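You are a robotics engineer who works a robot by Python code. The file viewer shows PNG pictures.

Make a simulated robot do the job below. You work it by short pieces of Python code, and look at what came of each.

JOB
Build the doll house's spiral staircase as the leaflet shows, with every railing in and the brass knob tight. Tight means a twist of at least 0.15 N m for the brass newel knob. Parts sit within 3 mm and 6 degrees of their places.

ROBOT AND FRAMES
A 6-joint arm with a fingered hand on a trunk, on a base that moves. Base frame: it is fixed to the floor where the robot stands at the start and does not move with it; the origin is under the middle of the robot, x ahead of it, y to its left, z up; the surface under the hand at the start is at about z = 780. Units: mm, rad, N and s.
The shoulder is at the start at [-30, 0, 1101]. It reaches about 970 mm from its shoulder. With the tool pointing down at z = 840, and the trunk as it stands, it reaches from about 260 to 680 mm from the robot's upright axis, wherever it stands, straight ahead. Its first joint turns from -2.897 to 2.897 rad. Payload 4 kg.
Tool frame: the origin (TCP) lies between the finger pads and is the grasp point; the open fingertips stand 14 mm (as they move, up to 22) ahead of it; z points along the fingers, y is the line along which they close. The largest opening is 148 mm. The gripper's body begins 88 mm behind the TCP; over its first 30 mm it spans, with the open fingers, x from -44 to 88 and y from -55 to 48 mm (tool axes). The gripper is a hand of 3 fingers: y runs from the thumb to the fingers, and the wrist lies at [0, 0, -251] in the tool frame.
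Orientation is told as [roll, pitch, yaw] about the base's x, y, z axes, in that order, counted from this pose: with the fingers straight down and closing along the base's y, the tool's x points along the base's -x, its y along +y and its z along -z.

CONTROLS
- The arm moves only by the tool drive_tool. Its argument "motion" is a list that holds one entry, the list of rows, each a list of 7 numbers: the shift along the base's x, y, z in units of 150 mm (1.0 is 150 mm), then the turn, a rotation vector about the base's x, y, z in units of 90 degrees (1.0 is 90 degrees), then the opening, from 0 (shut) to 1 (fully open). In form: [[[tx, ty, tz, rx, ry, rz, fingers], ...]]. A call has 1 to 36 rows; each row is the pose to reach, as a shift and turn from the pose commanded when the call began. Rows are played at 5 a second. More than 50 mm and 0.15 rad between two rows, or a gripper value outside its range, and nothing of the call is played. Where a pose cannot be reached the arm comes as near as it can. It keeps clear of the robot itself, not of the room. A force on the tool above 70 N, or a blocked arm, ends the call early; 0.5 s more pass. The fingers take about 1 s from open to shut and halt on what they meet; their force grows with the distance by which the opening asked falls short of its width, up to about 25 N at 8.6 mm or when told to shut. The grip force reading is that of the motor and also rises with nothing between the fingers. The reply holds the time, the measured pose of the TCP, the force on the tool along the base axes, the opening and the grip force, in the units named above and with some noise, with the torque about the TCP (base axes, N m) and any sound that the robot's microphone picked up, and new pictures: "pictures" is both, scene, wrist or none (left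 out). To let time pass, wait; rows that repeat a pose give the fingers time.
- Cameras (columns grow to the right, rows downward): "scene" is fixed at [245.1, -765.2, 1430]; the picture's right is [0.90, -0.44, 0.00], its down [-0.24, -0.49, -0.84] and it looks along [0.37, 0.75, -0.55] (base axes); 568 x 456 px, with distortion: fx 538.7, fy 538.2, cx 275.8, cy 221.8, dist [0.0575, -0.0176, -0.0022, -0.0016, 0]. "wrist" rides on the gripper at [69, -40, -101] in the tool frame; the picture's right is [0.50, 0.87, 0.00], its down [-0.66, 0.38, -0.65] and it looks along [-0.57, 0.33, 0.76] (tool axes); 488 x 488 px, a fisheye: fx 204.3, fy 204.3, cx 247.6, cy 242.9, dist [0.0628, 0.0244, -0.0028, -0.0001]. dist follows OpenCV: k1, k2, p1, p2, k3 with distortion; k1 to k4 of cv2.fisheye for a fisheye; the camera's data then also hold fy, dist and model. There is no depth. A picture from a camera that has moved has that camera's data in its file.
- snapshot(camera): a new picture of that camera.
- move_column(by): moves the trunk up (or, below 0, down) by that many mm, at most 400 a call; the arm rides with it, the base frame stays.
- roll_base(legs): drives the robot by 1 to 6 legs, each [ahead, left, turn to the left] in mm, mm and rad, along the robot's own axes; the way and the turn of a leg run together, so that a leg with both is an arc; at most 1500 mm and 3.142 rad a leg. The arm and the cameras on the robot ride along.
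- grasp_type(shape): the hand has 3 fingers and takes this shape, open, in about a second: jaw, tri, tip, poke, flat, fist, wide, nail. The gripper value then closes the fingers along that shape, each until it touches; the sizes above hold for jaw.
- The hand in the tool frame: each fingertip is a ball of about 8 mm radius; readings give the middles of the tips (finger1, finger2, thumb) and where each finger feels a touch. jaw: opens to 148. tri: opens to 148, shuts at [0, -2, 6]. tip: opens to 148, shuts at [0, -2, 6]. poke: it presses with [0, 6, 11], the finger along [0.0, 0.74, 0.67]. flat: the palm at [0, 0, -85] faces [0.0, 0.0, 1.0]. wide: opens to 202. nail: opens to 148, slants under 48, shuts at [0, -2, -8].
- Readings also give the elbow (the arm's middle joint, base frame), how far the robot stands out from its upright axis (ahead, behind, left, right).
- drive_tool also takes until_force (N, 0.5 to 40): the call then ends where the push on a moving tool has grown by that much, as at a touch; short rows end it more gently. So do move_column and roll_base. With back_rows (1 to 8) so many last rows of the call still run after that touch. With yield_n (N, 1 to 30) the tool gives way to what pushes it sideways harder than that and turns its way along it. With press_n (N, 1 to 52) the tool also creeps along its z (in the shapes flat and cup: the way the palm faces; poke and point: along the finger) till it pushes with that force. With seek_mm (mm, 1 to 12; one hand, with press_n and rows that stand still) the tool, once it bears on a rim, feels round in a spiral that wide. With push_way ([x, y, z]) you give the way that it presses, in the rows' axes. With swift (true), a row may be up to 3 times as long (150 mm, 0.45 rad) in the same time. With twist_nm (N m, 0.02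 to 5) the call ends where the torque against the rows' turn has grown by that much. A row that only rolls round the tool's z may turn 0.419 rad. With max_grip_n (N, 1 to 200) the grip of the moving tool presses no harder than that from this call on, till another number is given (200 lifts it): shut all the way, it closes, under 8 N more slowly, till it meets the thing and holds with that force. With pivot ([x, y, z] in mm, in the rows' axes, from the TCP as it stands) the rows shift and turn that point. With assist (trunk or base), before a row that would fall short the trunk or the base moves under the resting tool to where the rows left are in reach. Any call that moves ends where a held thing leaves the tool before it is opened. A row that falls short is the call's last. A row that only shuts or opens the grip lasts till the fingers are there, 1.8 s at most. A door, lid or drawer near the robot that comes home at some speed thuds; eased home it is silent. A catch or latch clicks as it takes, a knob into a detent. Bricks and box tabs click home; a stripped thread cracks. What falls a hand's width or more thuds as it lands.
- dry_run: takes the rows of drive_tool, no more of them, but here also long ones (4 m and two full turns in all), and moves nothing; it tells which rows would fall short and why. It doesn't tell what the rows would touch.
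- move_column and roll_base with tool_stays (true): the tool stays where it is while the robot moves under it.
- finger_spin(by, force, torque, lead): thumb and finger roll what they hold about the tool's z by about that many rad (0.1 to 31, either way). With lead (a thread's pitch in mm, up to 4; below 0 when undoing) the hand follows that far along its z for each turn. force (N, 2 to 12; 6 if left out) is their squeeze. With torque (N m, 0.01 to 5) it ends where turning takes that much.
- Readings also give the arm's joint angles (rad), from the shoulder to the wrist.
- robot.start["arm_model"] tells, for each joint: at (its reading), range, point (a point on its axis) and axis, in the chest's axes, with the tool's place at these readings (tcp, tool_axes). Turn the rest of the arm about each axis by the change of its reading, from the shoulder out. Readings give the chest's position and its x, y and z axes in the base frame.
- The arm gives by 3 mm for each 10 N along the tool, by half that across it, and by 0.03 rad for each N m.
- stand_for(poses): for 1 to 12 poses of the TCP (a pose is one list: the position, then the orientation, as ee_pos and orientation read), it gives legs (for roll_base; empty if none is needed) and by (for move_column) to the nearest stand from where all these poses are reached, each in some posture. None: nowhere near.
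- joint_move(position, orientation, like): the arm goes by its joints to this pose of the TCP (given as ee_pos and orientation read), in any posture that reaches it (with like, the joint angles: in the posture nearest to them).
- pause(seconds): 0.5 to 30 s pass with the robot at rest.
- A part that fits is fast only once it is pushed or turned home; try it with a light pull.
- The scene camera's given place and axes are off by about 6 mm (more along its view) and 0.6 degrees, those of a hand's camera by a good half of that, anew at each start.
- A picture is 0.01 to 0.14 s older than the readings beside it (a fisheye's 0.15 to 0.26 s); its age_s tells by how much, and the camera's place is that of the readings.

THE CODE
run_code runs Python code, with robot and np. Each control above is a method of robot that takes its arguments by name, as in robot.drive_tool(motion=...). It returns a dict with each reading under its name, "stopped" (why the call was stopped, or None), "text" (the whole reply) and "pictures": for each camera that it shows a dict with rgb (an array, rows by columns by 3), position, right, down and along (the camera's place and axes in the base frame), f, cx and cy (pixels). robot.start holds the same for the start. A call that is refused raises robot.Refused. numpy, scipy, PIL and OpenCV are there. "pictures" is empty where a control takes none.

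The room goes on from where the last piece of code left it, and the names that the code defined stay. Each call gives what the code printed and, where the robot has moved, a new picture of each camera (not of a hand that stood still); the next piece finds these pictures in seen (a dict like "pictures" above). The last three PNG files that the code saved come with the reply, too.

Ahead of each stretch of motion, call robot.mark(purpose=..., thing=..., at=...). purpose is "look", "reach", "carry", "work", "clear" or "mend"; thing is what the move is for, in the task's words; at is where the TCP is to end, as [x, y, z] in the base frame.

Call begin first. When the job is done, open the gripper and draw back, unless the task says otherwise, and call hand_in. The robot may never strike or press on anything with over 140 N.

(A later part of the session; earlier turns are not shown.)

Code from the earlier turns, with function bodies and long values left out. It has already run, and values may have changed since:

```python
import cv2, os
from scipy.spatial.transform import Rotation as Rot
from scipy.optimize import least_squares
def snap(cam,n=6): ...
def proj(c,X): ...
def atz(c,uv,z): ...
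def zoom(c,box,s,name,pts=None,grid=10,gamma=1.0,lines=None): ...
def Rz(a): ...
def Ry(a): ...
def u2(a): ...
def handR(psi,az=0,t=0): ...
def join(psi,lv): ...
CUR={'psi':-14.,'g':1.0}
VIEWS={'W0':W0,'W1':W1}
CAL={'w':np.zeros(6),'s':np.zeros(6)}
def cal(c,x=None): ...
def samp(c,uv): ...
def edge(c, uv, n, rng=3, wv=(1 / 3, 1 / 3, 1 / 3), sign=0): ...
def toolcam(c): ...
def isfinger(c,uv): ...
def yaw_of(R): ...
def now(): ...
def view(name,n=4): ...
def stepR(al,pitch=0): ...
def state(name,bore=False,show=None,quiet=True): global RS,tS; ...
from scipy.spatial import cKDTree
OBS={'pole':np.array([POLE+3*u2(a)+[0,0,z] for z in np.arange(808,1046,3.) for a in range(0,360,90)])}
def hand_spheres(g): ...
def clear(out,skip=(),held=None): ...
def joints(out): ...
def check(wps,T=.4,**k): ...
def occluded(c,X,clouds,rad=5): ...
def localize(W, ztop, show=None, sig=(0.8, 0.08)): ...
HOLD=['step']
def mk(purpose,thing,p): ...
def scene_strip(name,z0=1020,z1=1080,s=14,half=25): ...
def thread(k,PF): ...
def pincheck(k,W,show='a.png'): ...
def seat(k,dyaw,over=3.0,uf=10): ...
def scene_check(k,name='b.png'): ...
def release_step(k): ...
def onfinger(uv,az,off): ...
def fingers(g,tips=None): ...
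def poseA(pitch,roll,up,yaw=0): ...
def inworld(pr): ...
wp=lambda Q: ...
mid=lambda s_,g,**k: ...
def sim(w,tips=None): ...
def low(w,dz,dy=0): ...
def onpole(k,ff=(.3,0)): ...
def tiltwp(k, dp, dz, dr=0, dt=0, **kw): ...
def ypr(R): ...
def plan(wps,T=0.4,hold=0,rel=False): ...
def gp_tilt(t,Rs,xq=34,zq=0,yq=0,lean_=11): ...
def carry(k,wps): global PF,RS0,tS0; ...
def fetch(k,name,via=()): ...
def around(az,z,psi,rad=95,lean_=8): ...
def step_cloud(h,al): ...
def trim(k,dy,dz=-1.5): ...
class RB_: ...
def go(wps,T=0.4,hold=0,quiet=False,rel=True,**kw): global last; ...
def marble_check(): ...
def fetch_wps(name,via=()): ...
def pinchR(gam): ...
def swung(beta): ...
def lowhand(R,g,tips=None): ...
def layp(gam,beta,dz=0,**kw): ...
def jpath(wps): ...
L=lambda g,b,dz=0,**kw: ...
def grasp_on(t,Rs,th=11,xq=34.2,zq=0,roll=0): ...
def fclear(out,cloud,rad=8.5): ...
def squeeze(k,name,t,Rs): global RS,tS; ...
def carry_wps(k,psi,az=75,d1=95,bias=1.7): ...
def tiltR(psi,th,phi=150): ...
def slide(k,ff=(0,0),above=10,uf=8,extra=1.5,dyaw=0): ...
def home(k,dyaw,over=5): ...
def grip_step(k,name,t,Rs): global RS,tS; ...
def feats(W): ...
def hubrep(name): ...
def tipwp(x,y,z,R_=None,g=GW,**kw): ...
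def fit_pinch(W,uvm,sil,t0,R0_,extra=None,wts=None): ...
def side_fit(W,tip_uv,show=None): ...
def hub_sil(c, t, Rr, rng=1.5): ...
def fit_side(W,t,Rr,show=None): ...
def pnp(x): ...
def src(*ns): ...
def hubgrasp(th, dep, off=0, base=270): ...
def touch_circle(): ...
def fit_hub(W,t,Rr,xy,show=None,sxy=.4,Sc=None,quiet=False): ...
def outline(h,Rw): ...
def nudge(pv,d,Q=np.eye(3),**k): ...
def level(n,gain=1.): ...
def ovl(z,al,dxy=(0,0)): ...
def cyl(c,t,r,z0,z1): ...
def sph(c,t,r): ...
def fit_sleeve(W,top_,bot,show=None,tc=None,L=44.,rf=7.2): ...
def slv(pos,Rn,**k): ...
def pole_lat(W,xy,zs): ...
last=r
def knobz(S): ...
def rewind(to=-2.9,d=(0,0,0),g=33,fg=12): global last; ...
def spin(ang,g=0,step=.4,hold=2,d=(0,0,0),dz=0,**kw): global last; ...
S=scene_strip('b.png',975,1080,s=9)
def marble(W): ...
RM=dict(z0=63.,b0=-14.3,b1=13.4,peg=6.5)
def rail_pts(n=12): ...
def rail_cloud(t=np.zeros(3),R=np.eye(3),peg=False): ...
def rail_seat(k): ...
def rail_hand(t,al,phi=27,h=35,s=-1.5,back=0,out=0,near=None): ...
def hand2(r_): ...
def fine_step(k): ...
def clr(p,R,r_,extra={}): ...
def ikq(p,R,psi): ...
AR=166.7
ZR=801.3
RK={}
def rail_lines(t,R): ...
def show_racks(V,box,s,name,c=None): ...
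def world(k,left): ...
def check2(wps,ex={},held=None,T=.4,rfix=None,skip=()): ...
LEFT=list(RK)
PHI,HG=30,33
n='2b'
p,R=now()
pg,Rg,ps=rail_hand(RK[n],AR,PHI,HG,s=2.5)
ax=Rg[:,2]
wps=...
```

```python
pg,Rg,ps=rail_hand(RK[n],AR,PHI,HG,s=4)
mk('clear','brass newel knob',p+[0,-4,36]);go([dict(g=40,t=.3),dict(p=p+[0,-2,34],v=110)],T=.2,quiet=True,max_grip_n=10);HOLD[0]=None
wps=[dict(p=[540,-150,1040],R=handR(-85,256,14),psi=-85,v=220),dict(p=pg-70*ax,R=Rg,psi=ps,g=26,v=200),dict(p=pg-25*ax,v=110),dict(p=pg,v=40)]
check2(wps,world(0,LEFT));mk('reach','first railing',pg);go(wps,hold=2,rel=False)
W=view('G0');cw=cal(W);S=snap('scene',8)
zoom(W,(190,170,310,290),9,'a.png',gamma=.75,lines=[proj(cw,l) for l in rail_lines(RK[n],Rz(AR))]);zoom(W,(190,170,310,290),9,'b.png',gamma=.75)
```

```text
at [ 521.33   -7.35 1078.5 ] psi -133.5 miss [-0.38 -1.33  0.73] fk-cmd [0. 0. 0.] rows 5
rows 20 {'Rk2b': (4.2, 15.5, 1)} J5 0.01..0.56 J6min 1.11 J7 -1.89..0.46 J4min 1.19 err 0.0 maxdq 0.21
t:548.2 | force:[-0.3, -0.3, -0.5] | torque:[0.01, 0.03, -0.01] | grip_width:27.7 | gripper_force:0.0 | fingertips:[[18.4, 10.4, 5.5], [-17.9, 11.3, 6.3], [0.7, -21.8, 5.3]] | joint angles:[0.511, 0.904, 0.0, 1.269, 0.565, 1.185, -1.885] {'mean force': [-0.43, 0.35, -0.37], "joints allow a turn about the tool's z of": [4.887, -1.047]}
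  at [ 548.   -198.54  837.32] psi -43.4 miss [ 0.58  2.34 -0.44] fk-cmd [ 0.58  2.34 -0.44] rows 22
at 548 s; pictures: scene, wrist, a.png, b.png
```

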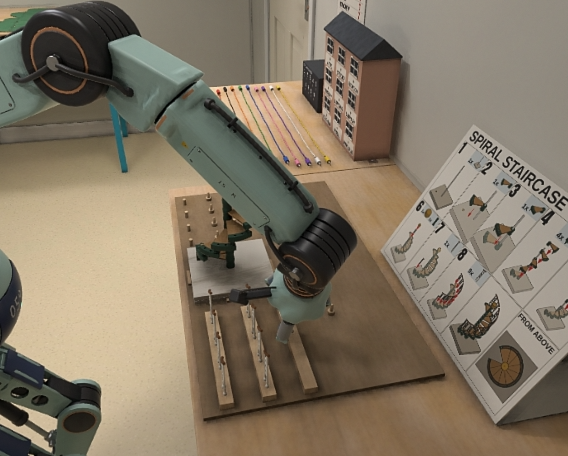

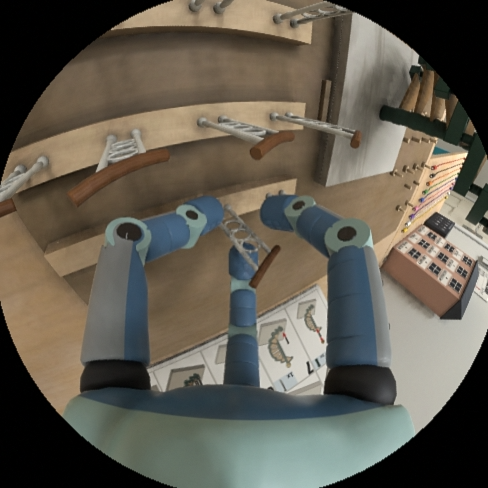

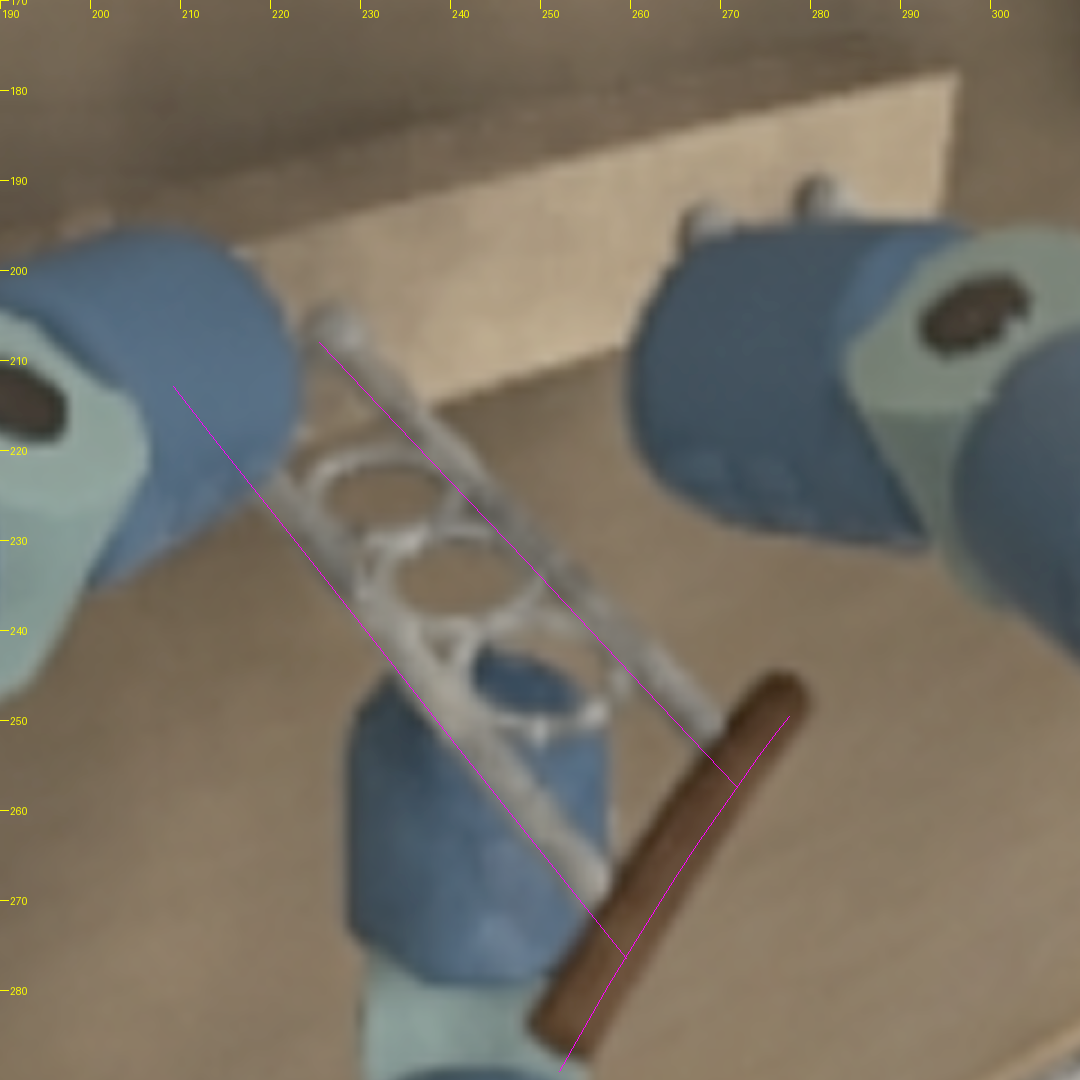

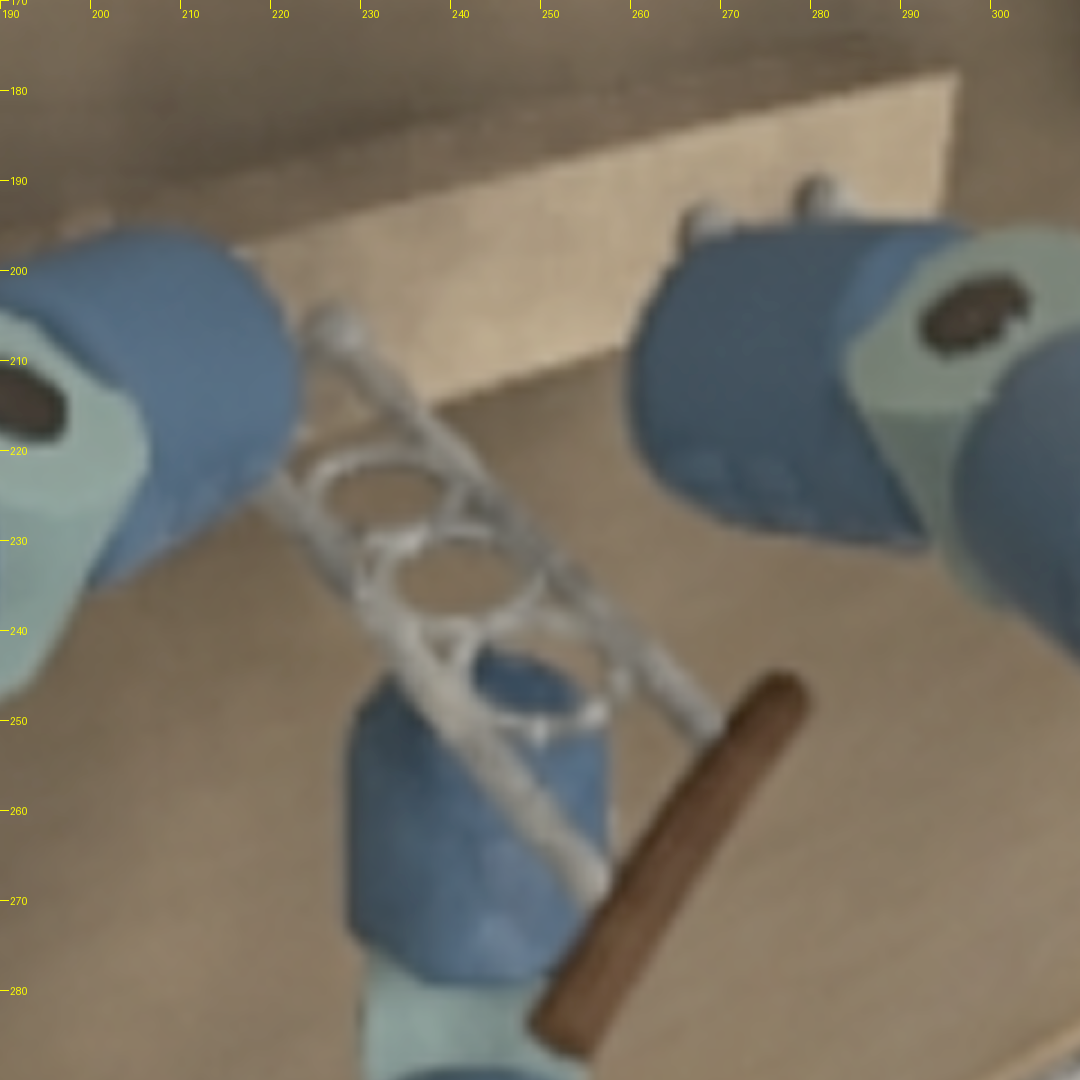

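```python
RM.update(z0=62.,rho=2.2,rp=1.25)
def rail_feats(m):
    b=np.linspace(m['b0']+1.2,m['b1']-1.2,14);f=lambda b:np.c_[56.6*np.cos(np.radians(b))-56.23,56.6*np.sin(np.radians(b)),m['z0']+.6*b]
    C=f(b);T_=f(b+.01)-C;T_/=np.linalg.norm(T_,axis=1)[:,None]
    be=np.array([m['b0'],m['b1']]);E=f(be);TE=(f(be+.01)-E)*[[-1],[1]];TE/=np.linalg.norm(TE,axis=1)[:,None]
    Pp=np.array([[0,s*6.45,z] for s in(-1,1) for z in list(np.arange(-4,14,2.5))+list(np.arange(16,m['z0']+s*3.9-5,2.5))])
    return C,T_,E,TE,Pp
def brown(c):
    if 'br' not in c: a=cv2.GaussianBlur(c['f32'],(0,0),.5);c['br']=np.repeat((100*a[...,0]/(a[...,1]+3))[...,None],3,2).astype(np.float32)
    d=dict(c);d['f32']=c['br'];return d
def nrm2(c,X,T_):
    uv=proj(c,X);tv=proj(c,X+.1*T_)-uv;n=np.stack([-tv[:,1],tv[:,0]],1);return uv,n/np.linalg.norm(n,axis=1)[:,None]
def pxmm(c,X): return c['f']/np.linalg.norm(X-c['position'],axis=1)
def rail_obs(W,c,t,R,m,rng,fing=True):
    C,T_,E,TE,Pp=rail_feats(m);X=t+C@R.T;uv,n=nrm2(c,X,T_@R.T);B=brown(W)
    v=X-c['position'];e=np.cross(v,T_@R.T);e/=np.linalg.norm(e,axis=1)[:,None];w=np.abs(((proj(c,X+m['rho']*e)-uv)*n).sum(1))
    O=[]
    for sg in(1,-1):
        q0=uv+sg*w[:,None]*n;o,s_=edge(B,q0,sg*n,rng,(1,0,0),-1);o2,s2=edge(W,q0+o[:,None]*sg*n,sg*n,1.0,(.3,.5,.2),0);o=o+np.where(s2>8,o2,0);q=q0+o[:,None]*sg*n;O.append((q,s_>5))
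    okr=O[0][1]&O[1][1]&(np.abs(np.linalg.norm(O[0][0]-O[1][0],axis=1)-2*w)<.35*w+1);qr=(O[0][0]+O[1][0])/2;wr=np.linalg.norm(O[0][0]-O[1][0],axis=1)/2/w*m['rho']
    # ends: the farthest point of the end face along the picture's tangent
    XE=t+E@R.T;ue=proj(c,XE);te=proj(c,XE+.1*TE@R.T)-ue;te/=np.linalg.norm(te,axis=1)[:,None];ve=XE-c['position'];ve/=np.linalg.norm(ve,axis=1)[:,None]
    bul=np.abs((ve*(TE@R.T)).sum(1))*m['rho']*pxmm(c,XE);q0=ue+bul[:,None]*te;o,s_=edge(B,q0,te,rng+1,(1,0,0),-1);o2,s2=edge(W,q0+o[:,None]*te,te,1.0,(.3,.5,.2),0);qe=ue+(o+np.where(s2>8,o2,0))[:,None]*te;oke=s_>5
    # posts: middle between two opposite edges
    XP=t+Pp@R.T;up,npp=nrm2(c,XP,np.tile(R[:,2],(len(XP),1)));wp=m['rp']*pxmm(c,XP);s=np.arange(-rng,rng+.01,.2);tp=np.stack([-npp[:,1],npp[:,0]],1)
    g=lambda d:sum(samp(W,up[:,None,:]+(s[None,:,None]+d[:,None,None])*npp[:,None,:]+k*tp[:,None,:]) for k in(-1,0,1))/3
    mid=(g(-.4*wp)+g(0*wp)+g(.4*wp))/3;L=g(-wp-1.1);R_=g(wp+1.1);il,ir=g(-wp+.8),g(wp-.8)
    neutral=np.exp(-((mid[...,0]/(mid[...,2]+2)-1.09)/.16)**2)*(mid[...,1]>60)
    sc=np.sqrt(np.linalg.norm(L-il,axis=2)*np.linalg.norm(R_-ir,axis=2))*neutral;i=sc.argmax(1);mx=sc.max(1)
    wt=np.clip(sc-.6*mx[:,None],0,None)*(np.abs(s[None]-s[i][:,None])<1.1);qp=up+((wt*s).sum(1)/(wt.sum(1)+1e-9))[:,None]*npp;okp=(mx>14)&(i>0)&(i<len(s)-1)
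    inside=lambda q:np.hypot(*(q-244).T)<255
    return dict(qr=qr,nr=n,okr=okr&inside(qr),wr=wr,qe=qe,te=te,oke=oke&inside(qe),qp=qp,np=npp,okp=okp&inside(qp),zp=Pp[:,2],mx=mx)
def rail_res(c,t,R,m,o):
    C,T_,E,TE,Pp=rail_feats(m)
    return np.r_[((proj(c,t+C@R.T)-o['qr'])*o['nr']).sum(1)*o['okr']/.3,((proj(c,t+E@R.T)-o['qe'])*o['te']).sum(1)*o['oke']/.25,((proj(c,t+o['Pp']@R.T)-o['qp'])*o['np']).sum(1)*o['okp']/.35]
SETS=[('G0','2b',(1.5,0)),('G0','1b',(0,0)),('G0','1c',(0,0)),('S0','2a',(0,0)),('S0','2b',(0,0)),('S1','2a',(0,0)),('S1','2b',(0,0)),('K0','2b',(0,0))]
names=['2a','2b','1b','1c'];vs=['G0','S0','S1','K0']
def unpack(x):
    m=dict(RM);m.update(z0=x[0],b0=x[1],b1=x[2]);Ps={n:(RK[n]+np.r_[x[4+5*i:6+5*i],x[3]],Rz(AR)@Rot.from_rotvec(np.radians(x[6+5*i:9+5*i])).as_matrix()) for i,n in enumerate(names)}
    cs_={v:cal(VIEWS[v],CAL['w']+np.r_[x[24+3*i:27+3*i],0,0,0]) for i,v in enumerate(vs)};return m,Ps,cs_
x=np.r_[62,-14.3,13.4,0,np.zeros(32)];x[4+5:6+5]=(-.3,-.3)
for rng in(5,3,2,1.5):
    m,Ps,cs_=unpack(x);Os=[]
    for v,n_,_ in SETS:
        o=rail_obs(VIEWS[v],cs_[v],*Ps[n_],m,rng);o['Pp']=rail_feats(m)[4];o['okp']&=o['zp']>3
        if v!='G0': o['okp'][:]=False
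        Os.append(o)
    FE=[('G0','2b',-1,(227.3,206.7)),('G0','2a',1,(268.5,195.3)),('G0','2a',-1,(281,192)),('S0','2b',-1,(162.5,118.3)),('S0','2b',1,(149.5,127)),('S0','2a',-1,(223.3,83.3)),('S0','2a',1,(206,92)),('S1','2a',-1,(215.5,78)),('S1','2a',1,(194.5,91)),('S1','2b',-1,(140.3,125)),('S1','2b',1,(125.6,137)),('K0','2b',1,(267,72.3)),('K0','2b',-1,(290.5,69)),('S0','1b',-1,(118.3,45)),('S0','1b',1,(105.5,56.3)),('S0','1c',-1,(73.5,88)),('S0','1c',1,(64.3,98.3))]
    def f(x):
        m,Ps,cs_=unpack(x)
        return np.concatenate([rail_res(cs_[v],*Ps[n_],m,o) for (v,n_,_),o in zip(SETS,Os)]+[(proj(cs_[v],Ps[n_][0]+Ps[n_][1]@[0,s_*6.45,1.2])-uv)/.4 for v,n_,s_,uv in FE]+[x[24:]/.6,np.array([x[6+5*i:9+5*i] for i in range(4)]).ravel()/.7])
    s=least_squares(f,x,loss='soft_l1');x=s.x
sd=np.sqrt(np.diag(np.linalg.inv(s.jac.T@s.jac)));print(x[:4],sd[:4]);print(x[4:24].reshape(4,5));print(x[24:].reshape(4,3));print([(o['okr'].sum(),o['oke'].sum(),o['okp'].sum(),o['wr'][o['okr']].mean().round(2)) for o in Os]);print(s.fun[-58:-24].reshape(-1,2).round(1).tolist())
m,Ps,cs_=unpack(x);RM.update(z0=x[0],b0=x[1],b1=x[2])
zoom(W,(60,100,310,295),4.4,'a.png',gamma=.75,lines=[proj(cs_['G0'],l) for n_ in names for l in rail_lines(*Ps[n_])],pts=np.concatenate([np.r_[o['qr'][o['okr']],o['qe'][o['oke']],o['qp'][o['okp']]] for o in Os[:3]]))
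```

```text
[ 61.92 -13.49  13.44   0.77] [0.35 0.13 0.1  0.73]
[[ 0.15 -0.38  0.1  -0.06  0.15]
 [ 0.34  0.23 -0.18 -0.09  0.06]
 [ 0.65 -0.65  2.27  0.35 -4.82]
 [ 0.23  0.77 -0.11 -0.9  -0.13]]
[[-0.15  1.82 -0.15]
 [-0.14 -0.64  0.48]
 [ 0.11  0.16 -0.14]
 [ 0.35 -0.27 -0.26]]
[(np.int64(14), np.int64(2), np.int64(29), np.float64(2.05)), (np.int64(14), np.int64(1), np.int64(35), np.float64(2.17)), (np.int64(14), np.int64(2), np.int64(39), np.float64(2.19)), (np.int64(14), np.int64(2), np.int64(0), np.float64(2.1)), (np.int64(14), np.int64(2), np.int64(0), np.float64(2.16)), (np.int64(14), np.int64(2), np.int64(0), np.float64(2.1)), (np.int64(14), np.int64(2), np.int64(0), np.float64(2.09)), (np.int64(14), np.int64(2), np.int64(0), np.float64(2.05))]
[[0.0, 0.9], [-0.1, 0.7], [0.2, 0.5], [1.0, -2.2], [0.2, -1.7], [-0.8, -0.6], [0.2, -0.4], [2.1, 1.4], [-0.7, -0.9], [0.7, 0.5], [-1.1, -0.5], [1.0, -0.7], [1.2, -2.5], [0.7, 2.3], [-2.9, -0.5], [0.4, -3.0], [0.7, -3.0]]
at 548 s; pictures: a.png
```

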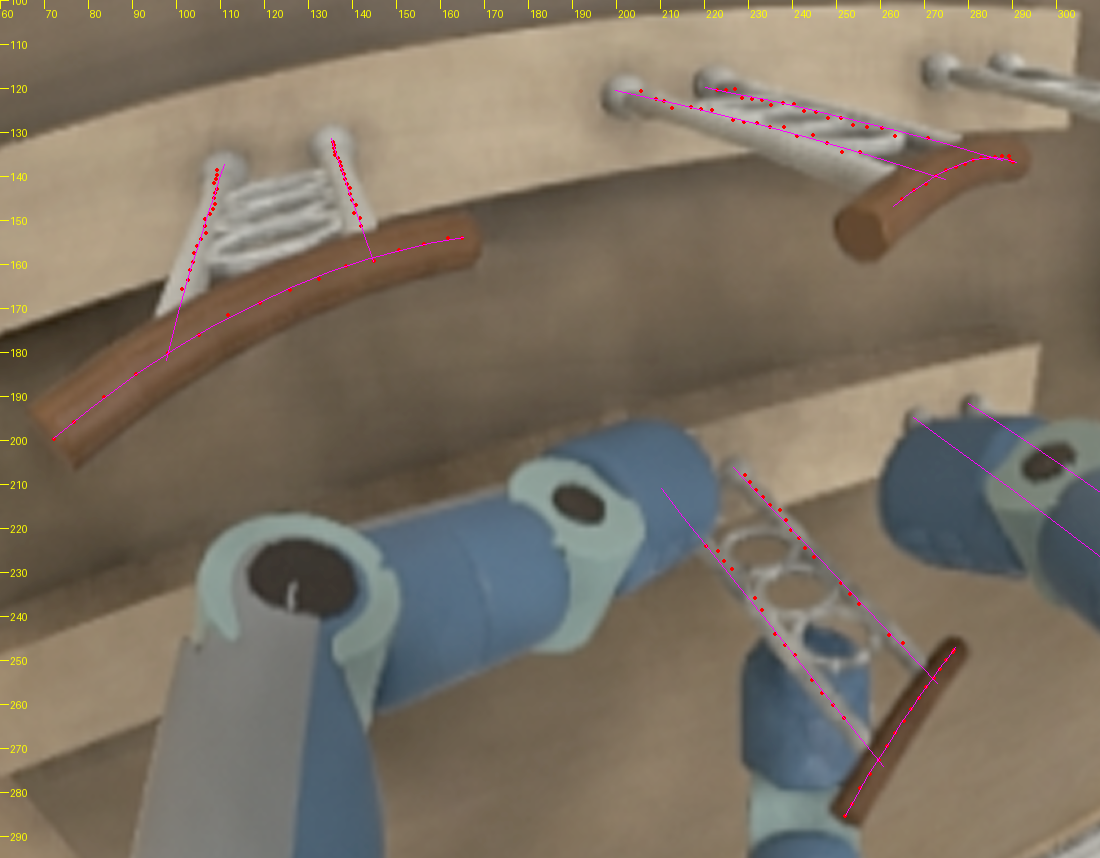

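```python
RM.update(rho=2.1);x[14:19]=0
for rng in(9,5,3,2,1.5):
    m,Ps,cs_=unpack(x);Os=[]
    for v,n_,_ in SETS:
        o=rail_obs(VIEWS[v],cs_[v],*Ps[n_],m,rng if n_=='1b' else min(rng,3));o['Pp']=rail_feats(m)[4];o['okp']&=o['zp']>3
        if v!='G0' or n_!='2b': o['okp'][:]=False
        Os.append(o)
    if len(FE)==17: FE+=[('G0','1b',1,(201.7,121.7)),('G0','1b',-1,(223,118.8)),('G0','1c',1,(110.7,139)),('G0','1c',-1,(135.5,132.5))]
    s=least_squares(f,x,loss='soft_l1');x=s.x
sd=np.sqrt(np.diag(np.linalg.inv(s.jac.T@s.jac)));print(x[:4],sd[:4]);print(x[4:24].reshape(4,5));print(x[24:].reshape(4,3));print(s.fun[-66:-24].reshape(-1,2).round(1).tolist())
m,Ps,cs_=unpack(x);RM.update(z0=x[0],b0=x[1],b1=x[2])
zoom(W,(60,100,310,295),4.4,'a.png',gamma=.75,lines=[proj(cs_['G0'],l) for n_ in names for l in rail_lines(*Ps[n_])],pts=np.concatenate([np.r_[o['qr'][o['okr']],o['qe'][o['oke']],o['qp'][o['okp']]] for o in Os[:3]]))
off=cs_['G0']['position']-cw['position'];print('camera offset',off);tr=Ps['2b'][0]-off;p,R=now();print('rail (fk)',tr,'pinch centre in rail frame',(p+R@[0,0,4]-tr)@Rz(AR))
```

```text
[ 62.22 -13.81  13.27   0.38] [0.39 0.17 0.17 0.78]
[[ 0.18 -0.32 -0.05 -0.05  0.34]
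 [ 0.34  0.11 -0.34 -0.07  0.28]
 [ 0.65 -0.01 -0.37 -0.24  0.83]
 [ 0.44  0.03 -0.07 -0.44  0.37]]
[[-0.45  1.8  -0.44]
 [ 0.05 -0.61  0.4 ]
 [ 0.31  0.12 -0.14]
 [ 0.25 -0.26 -0.19]]
[[0.3, 0.7], [0.2, 0.5], [0.5, 0.3], [0.6, -2.0], [0.1, -1.4], [-1.1, -0.5], [0.1, -0.2], [1.6, 1.5], [-0.9, -0.7], [0.3, 0.8], [-1.2, -0.3], [0.9, -0.5], [0.9, -2.4], [0.6, -0.9], [0.2, 0.2], [0.3, -0.7], [0.9, -0.6], [0.2, -0.3], [-1.1, 0.3], [-0.2, -0.1], [-1.3, 0.8]]
camera offset [ 0.79 -1.36  1.08]
rail (fk) [ 551.33 -198.38  800.6 ] pinch centre in rail frame [ 3.2  -1.07 33.25]
at 548 s; pictures: a.png
```

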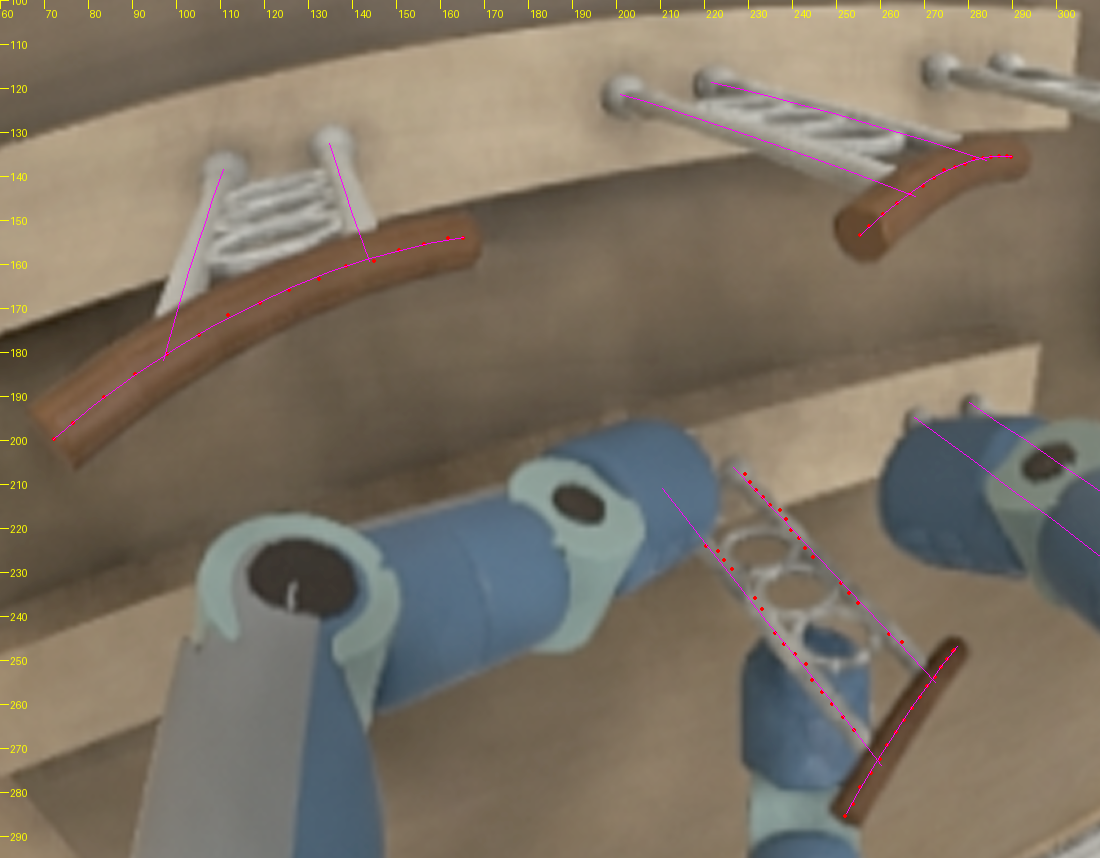

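```python
def fit_rail(W,t,R,sig=(1,1,1),sr=(3,3,3),show=None,rngs=(4,2.5,1.5),quiet=False,extra=()):
    # pose of a railing in the tool frame; priors are in the railing's own axes, about its pinch point
    c=toolcam(W);x=np.zeros(6);pv=np.array([0,0,35.])
    def pose(x): R1=R@Rot.from_rotvec(np.radians(x[3:])).as_matrix();return t+R@(pv+x[:3])-R1@pv,R1
    for rng in rngs:
        o=rail_obs(W,c,*pose(x),RM,rng);o['Pp']=rail_feats(RM)[4]
        for k in(-1.5,0,1.5): o['okp']&=~(isfinger(W,o['qp']+k*o['np'])&(o['zp']<44))
        o['okp']&=(o['zp']>2.5)|(o['zp']<-1)&(HOLD[0]=='rail')
        f=lambda x:np.concatenate([rail_res(c,*pose(x),RM,o),x[:3]/sig,x[3:]/sr]+[(proj(c,pose(x)[0]+pose(x)[1]@X)-uv)/.3 for X,uv in extra])
        s=least_squares(f,x,loss='soft_l1');x=s.x
    t1,R1=pose(x);C=np.linalg.inv(s.jac.T@s.jac);J=np.array([(pose(x+1e-3*e)[0]-t1)@R1/1e-3 for e in np.eye(6)]).T
    if not quiet: print('rail fit d',x,'sd',np.sqrt(np.diag(C)),'foot sd',np.sqrt(np.diag(J@C@J.T)),'n',o['okr'].sum(),o['oke'].sum(),o['okp'].sum(),'cost %.1f'%s.cost)
    if show:
        L=rail_lines(t1,R1)+[t1+np.array([[0,s_*6.45,z] for z in(0,-RM['peg'])])@R1.T for s_ in(1,-1)];uv=np.concatenate([proj(c,l) for l in L]);lo=uv.min(0)-18;hi=uv.max(0)+12
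        zoom(W,(lo[0],lo[1],hi[0],hi[1]),1000/(hi-lo).max(),show,gamma=.75,lines=[proj(c,l) for l in L],pts=np.r_[o['qr'][o['okr']],o['qe'][o['oke']],o['qp'][o['okp']]])
    return t1,R1
p,R=now();d=Rz(AR)@np.array([-3.5,1.0,1.6]);mk('reach','first railing',p+d)
go([dict(p=p+d,g=17,t=.5),dict(t=.2),dict(g=0,t=.6)],T=.2,hold=3,max_grip_n=10)
W=view('G0b');p,R=now();tR,RR=fit_rail(W,R.T@(tr-p),R.T@Rz(AR),show='a.png');zoom(W,(190,175,300,295),9,'b.png',gamma=.75)
def ingrip():
    print('  tips',((np.array(last['fingertips'])-tR)@RR).round(1).tolist(),'touch',[None if t_ is None else ((np.array(t_)-tR)@RR).round(1).tolist() for t_ in last.get('touch',[])])
    p,R=now();Rw=R@RR;al=yaw_of(Rw);z=Rw[:,2]@Rz(al);print('  foot',p+R@tR,'yaw %.1f lean out %.1f along %.1f'%(al,np.degrees(z[0]),np.degrees(z[1])))
ingrip()
```

```text
t:552.1 | force:[-0.4, -0.1, -0.5] | torque:[0.02, 0.02, -0.06] | grip_width:8.1 | gripper_force:9.1 | fingertips:[[6.5, 3.4, 2.7], [-7.9, 4.6, 5.2], [-0.7, -9.4, 5.6]] | joint angles:[0.511, 0.911, 0.0, 1.248, 0.562, 1.197, -1.876] {'mean force': [-0.35, 0.03, -0.18], 'touch': [None, [-3.0, 2.7, 3.9], [-2.8, -5.4, 4.6]], "joints allow a turn about the tool's z of": [4.887, -1.047]}
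  at [ 550.83 -201.1   838.93] psi -43.4 miss [-0.34 -0.78  0.01] fk-cmd [ 0.12  1.09 -0.35] rows 11
rail fit d [-0.49  1.27  0.07 -2.72 -1.24  0.37] sd [0.99 0.55 0.8  1.4  2.5  2.76] foot sd [1.99 1.17 0.8 ] n 0 1 10 cost 7.4
  tips [[4.3, -5.4, 38.7], [-8.8, -1.0, 33.9], [4.4, 6.3, 29.4]] touch [None, [-3.6, -1.2, 35.3], [0.6, 4.6, 31.4]]
  foot [ 551.15 -197.94  800.72] yaw 167.1 lean out -1.2 along 2.7
at 552 s; pictures: scene, wrist, a.png, b.png
```

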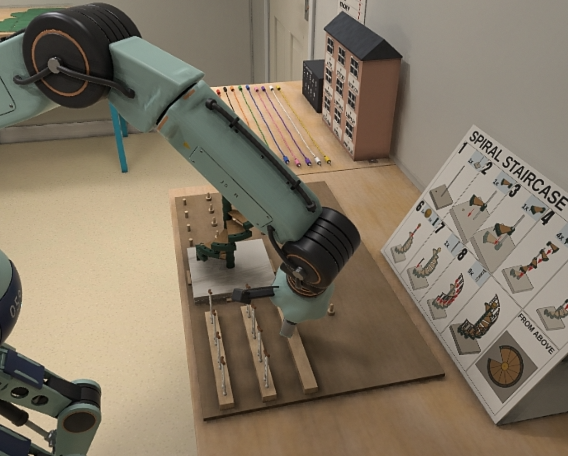

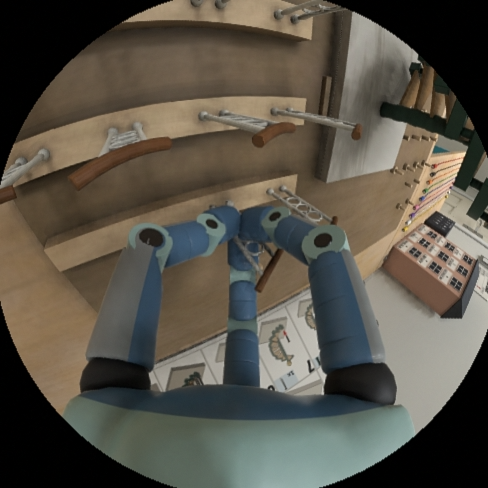

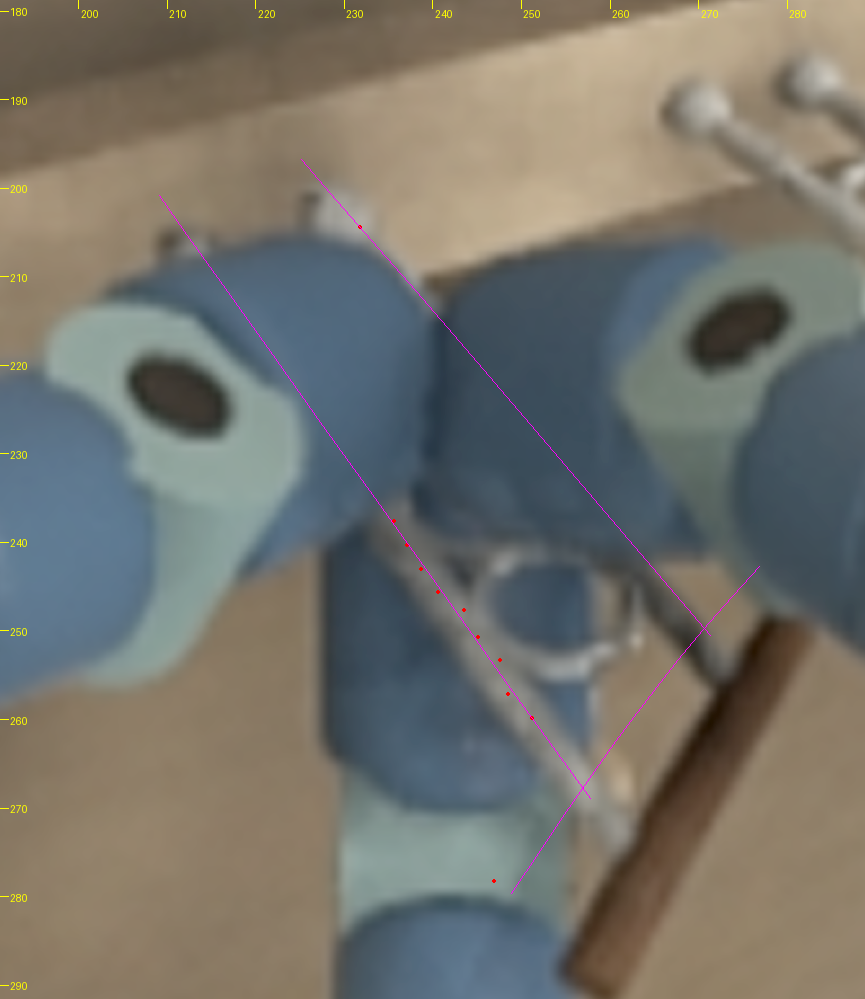

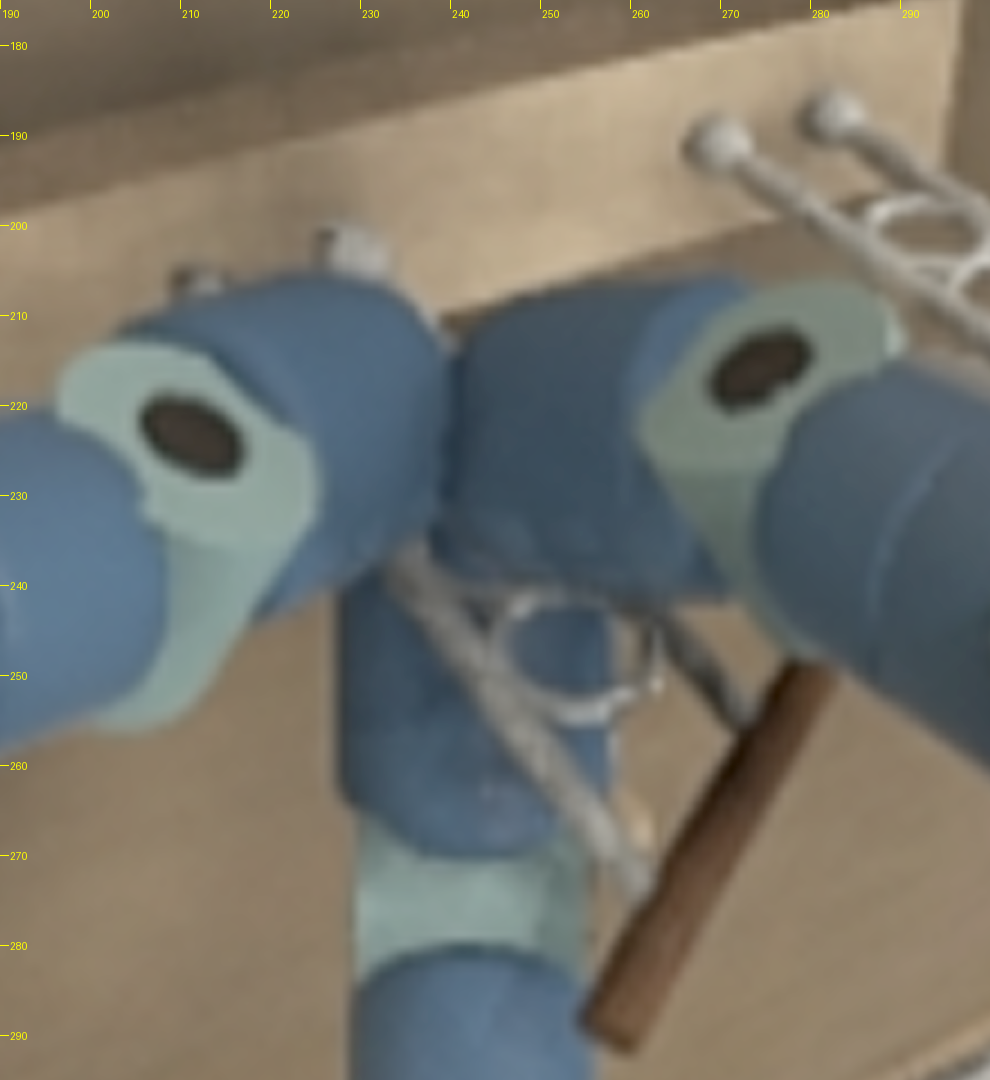

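```python
R0r=R.T@Rz(AR)@Ry(-6);t0r=R.T@(tr-p)
def handfit(W,t,R_,pts,sig=(2,2,2),sr=(10,10,10)):
    c=toolcam(W);pv=np.array([0,0,35.])
    def pose(x): R1=R_@Rot.from_rotvec(np.radians(x[3:])).as_matrix();return t+R_@(pv+x[:3])-R1@pv,R1
    s=least_squares(lambda x:np.concatenate([(proj(c,pose(x)[0]+pose(x)[1]@np.array(X))-uv)/.5 for X,uv in pts]+[x[:3]/sig,x[3:]/sr]),np.zeros(6));print(s.x,s.fun.round(1));return pose(s.x)
E=rail_pts();pts=[(E[-1],(257.3,289.5)),((0,-6.45,1.2),(229.3,204)),((0,6.45,1.2),(213,208.5))]
t1,R1=handfit(W,t0r,R0r,pts);tR,RR=fit_rail(W,t1,R1,sig=(3,3,3),sr=(10,10,10),show='a.png',extra=[(np.array(X),uv) for X,uv in pts[1:2]]);ingrip()
```

```text
[-1.25 -0.23  2.06  0.93 -1.08 -1.14] [-0.  -0.1 -0.1 -0.1  0.   0.1 -0.6 -0.1  1.   0.1 -0.1 -0.1]
rail fit d [-2.   -1.28 -1.43  0.46 -2.3  -1.  ] sd [1.19 0.66 0.67 0.26 0.84 1.23] foot sd [1.2  0.66 0.62] n 14 2 13 cost 15.2
  tips [[11.3, -2.0, 37.3], [-2.6, 1.5, 34.2], [9.5, 9.0, 27.3]] touch [None, [2.8, 1.7, 34.8], [6.1, 7.3, 30.0]]
  foot [ 552.67 -198.03  801.12] yaw 164.5 lean out -9.3 along -1.7
at 552 s; pictures: a.png
```

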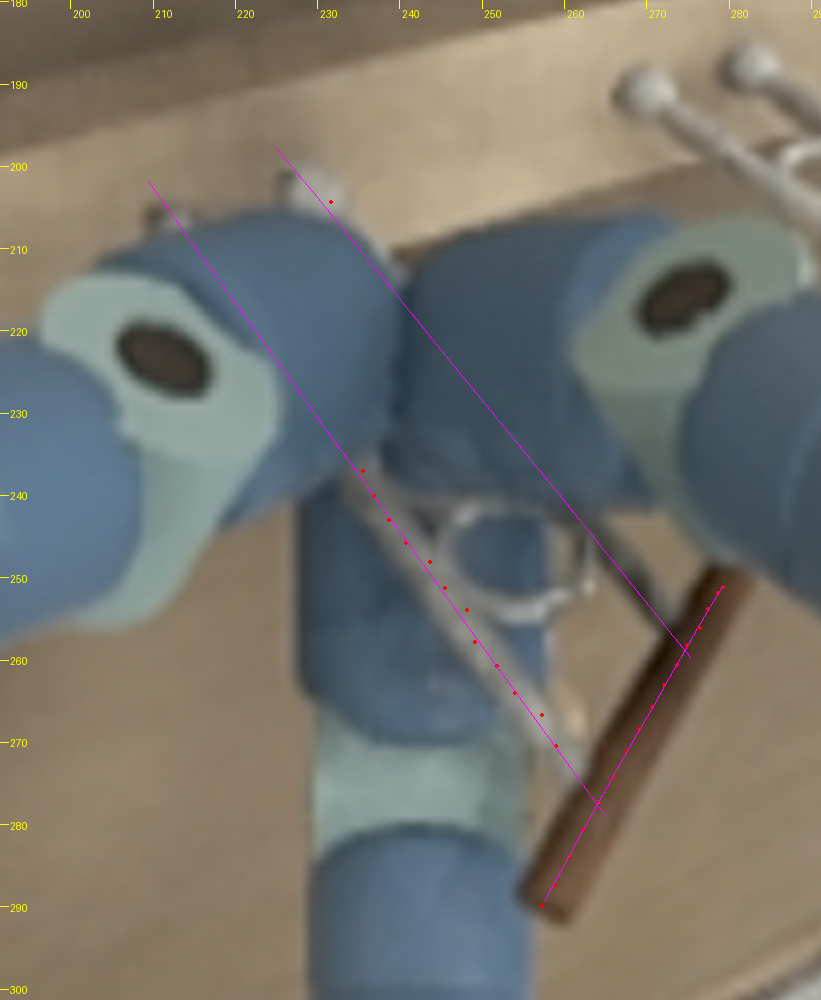

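```python
def fit_rail(W,t,R,sig=(1,1,1),sr=(3,3,3),show=None,rngs=(4,2.5,1.5),quiet=False,extra=(),touch=None,st=.7):
    c=toolcam(W);x=np.zeros(6);pv=np.array([0,0,35.])
    def pose(x): R1=R@Rot.from_rotvec(np.radians(x[3:])).as_matrix();return t+R@(pv+x[:3])-R1@pv,R1
    tt=[(np.array(q),s_) for q,s_ in zip(touch or [],(1.25,-1.25,1.25)) if q is not None]
    for rng in rngs:
        o=rail_obs(W,c,*pose(x),RM,rng);o['Pp']=rail_feats(RM)[4]
        for k in(-1.5,0,1.5): o['okp']&=~(isfinger(W,o['qp']+k*o['np'])&(o['zp']<44))
        o['okp']&=(o['zp']>2.5)|(o['zp']<-1)&(HOLD[0]=='rail')
        if tt:
            for k in(-3,3): o['oke']&=~isfinger(W,o['qe']+abs(k)*o['te'])|np.array([False,True])
        f=lambda x:np.concatenate([rail_res(c,*pose(x),RM,o),x[:3]/sig,x[3:]/sr,[(((q-pose(x)[0])@pose(x)[1])[0]-s_)/st for q,s_ in tt]]+[(proj(c,pose(x)[0]+pose(x)[1]@np.array(X))-uv)/.3 for X,uv in extra])
        s=least_squares(f,x,loss='soft_l1',f_scale=1.5);x=s.x
    t1,R1=pose(x);C=np.linalg.inv(s.jac.T@s.jac);J=np.array([(pose(x+1e-3*e)[0]-t1)@R1/1e-3 for e in np.eye(6)]).T
    if not quiet: print('rail fit d',x,'sd',np.sqrt(np.diag(C)),'foot sd',np.sqrt(np.diag(J@C@J.T)),'n',o['okr'].sum(),o['oke'],o['okp'].sum(),'cost %.1f'%s.cost)
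    if show:
        L=rail_lines(t1,R1)+[t1+np.array([[0,s_*6.45,z] for z in(0,-RM['peg'])])@R1.T for s_ in(1,-1)];uv=np.concatenate([proj(c,l) for l in L]);lo=uv.min(0)-18;hi=uv.max(0)+12
        zoom(W,(lo[0],lo[1],hi[0],hi[1]),1000/(hi-lo).max(),show,gamma=.75,lines=[proj(c,l) for l in L],pts=np.r_[o['qr'][o['okr']],o['qe'][o['oke']],o['qp'][o['okp']]])
    return t1,R1
ex_=[((0,-6.45,1.2),(229.3,204)),((0,-6.45,50),(266.3,247.5)),]
tR,RR=fit_rail(W,t1,R1,sig=(5,5,5),sr=(10,10,10),show='a.png',extra=ex_[:1],touch=last['touch']);ingrip()
for n_,uv in((-1,(282.3,187.8)),(1,(269.8,191.2))): print(atz(cal(W),uv,801.8)-(RK['2a']+Rz(AR)@[0,n_*6.45,0]))
```

```text
rail fit d [ 1.16  0.43  0.43  0.09 -1.24 -3.02] sd [0.72 0.4  0.44 0.26 0.78 1.11] foot sd [0.74 0.42 0.42] n 14 [ True  True] 13 cost 26.9
  tips [[8.2, -3.5, 35.7], [-5.7, -0.5, 32.3], [6.2, 7.5, 25.8]] touch [None, [-0.4, -0.1, 33.1], [2.8, 5.7, 28.4]]
  foot [ 550.12 -198.86  803.28] yaw 162.5 lean out -8.2 along -1.6
[-0.09  1.21  0.5 ]
[0.15 1.16 0.5 ]
at 552 s; pictures: a.png
```

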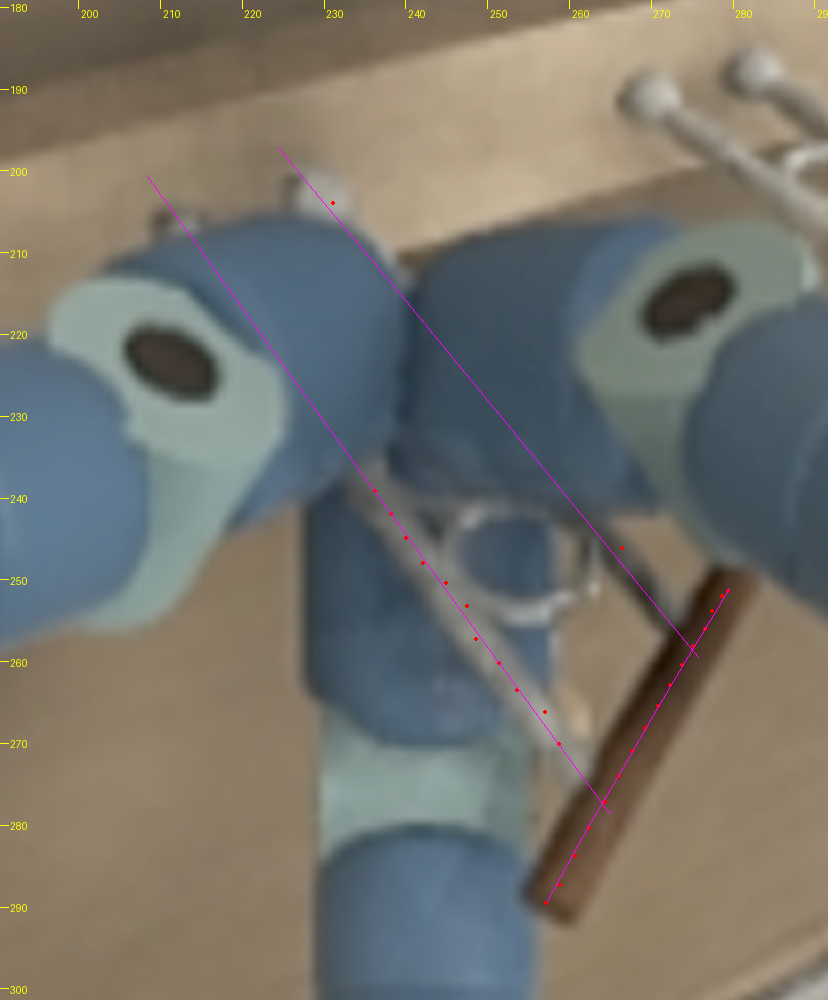

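```python
p,R=now();d=Rz(AR)@np.array([1.6,0,-.8])
go([dict(p=p+d,g=0,t=.4)],T=.2,hold=3,max_grip_n=18)
W=view('G0c');zoom(W,(190,175,300,295),9,'b.png',gamma=.75)
tR,RR=fit_rail(W,tR,RR,sig=(5,5,5),sr=(10,10,10),show='a.png',touch=last['touch'],rngs=(5,3,2,1.5));ingrip()
```

```text
t:553.4 | force:[-0.9, 1.7, -0.7] | torque:[0.05, 0.05, -0.04] | grip_width:8.0 | gripper_force:18.4 | fingertips:[[4.7, 2.3, 2.6], [-8.2, 3.8, 3.2], [0.0, -8.4, 3.4]] | joint angles:[0.513, 0.909, 0.0, 1.253, 0.564, 1.196, -1.881] {'mean force': [-0.2, 0.89, 0.86], 'touch': [None, [-3.9, 1.7, 4.7], [-1.2, -4.0, 4.1]], "joints allow a turn about the tool's z of": [4.887, -1.047]}
  at [ 549.59 -201.04  839.09] psi -43.4 miss [ 0.31 -0.31  0.97] fk-cmd [0.43 0.78 0.62] rows 6
rail fit d [ 1.53  1.81  0.13  0.42 -0.89 -3.12] sd [0.77 0.47 0.41 0.27 0.51 0.89] foot sd [0.8  0.56 0.39] n 14 [ True  True] 15 cost 24.1
  tips [[5.7, -3.5, 34.8], [-7.0, -0.9, 33.6], [4.7, 6.0, 28.0]] touch [None, [-2.4, -1.4, 31.7], [2.1, 2.5, 29.5]]
  foot [ 546.39 -200.1   803.93] yaw 159.3 lean out -8.9 along -2.4
at 553 s; pictures: scene, wrist, b.png, a.png
```

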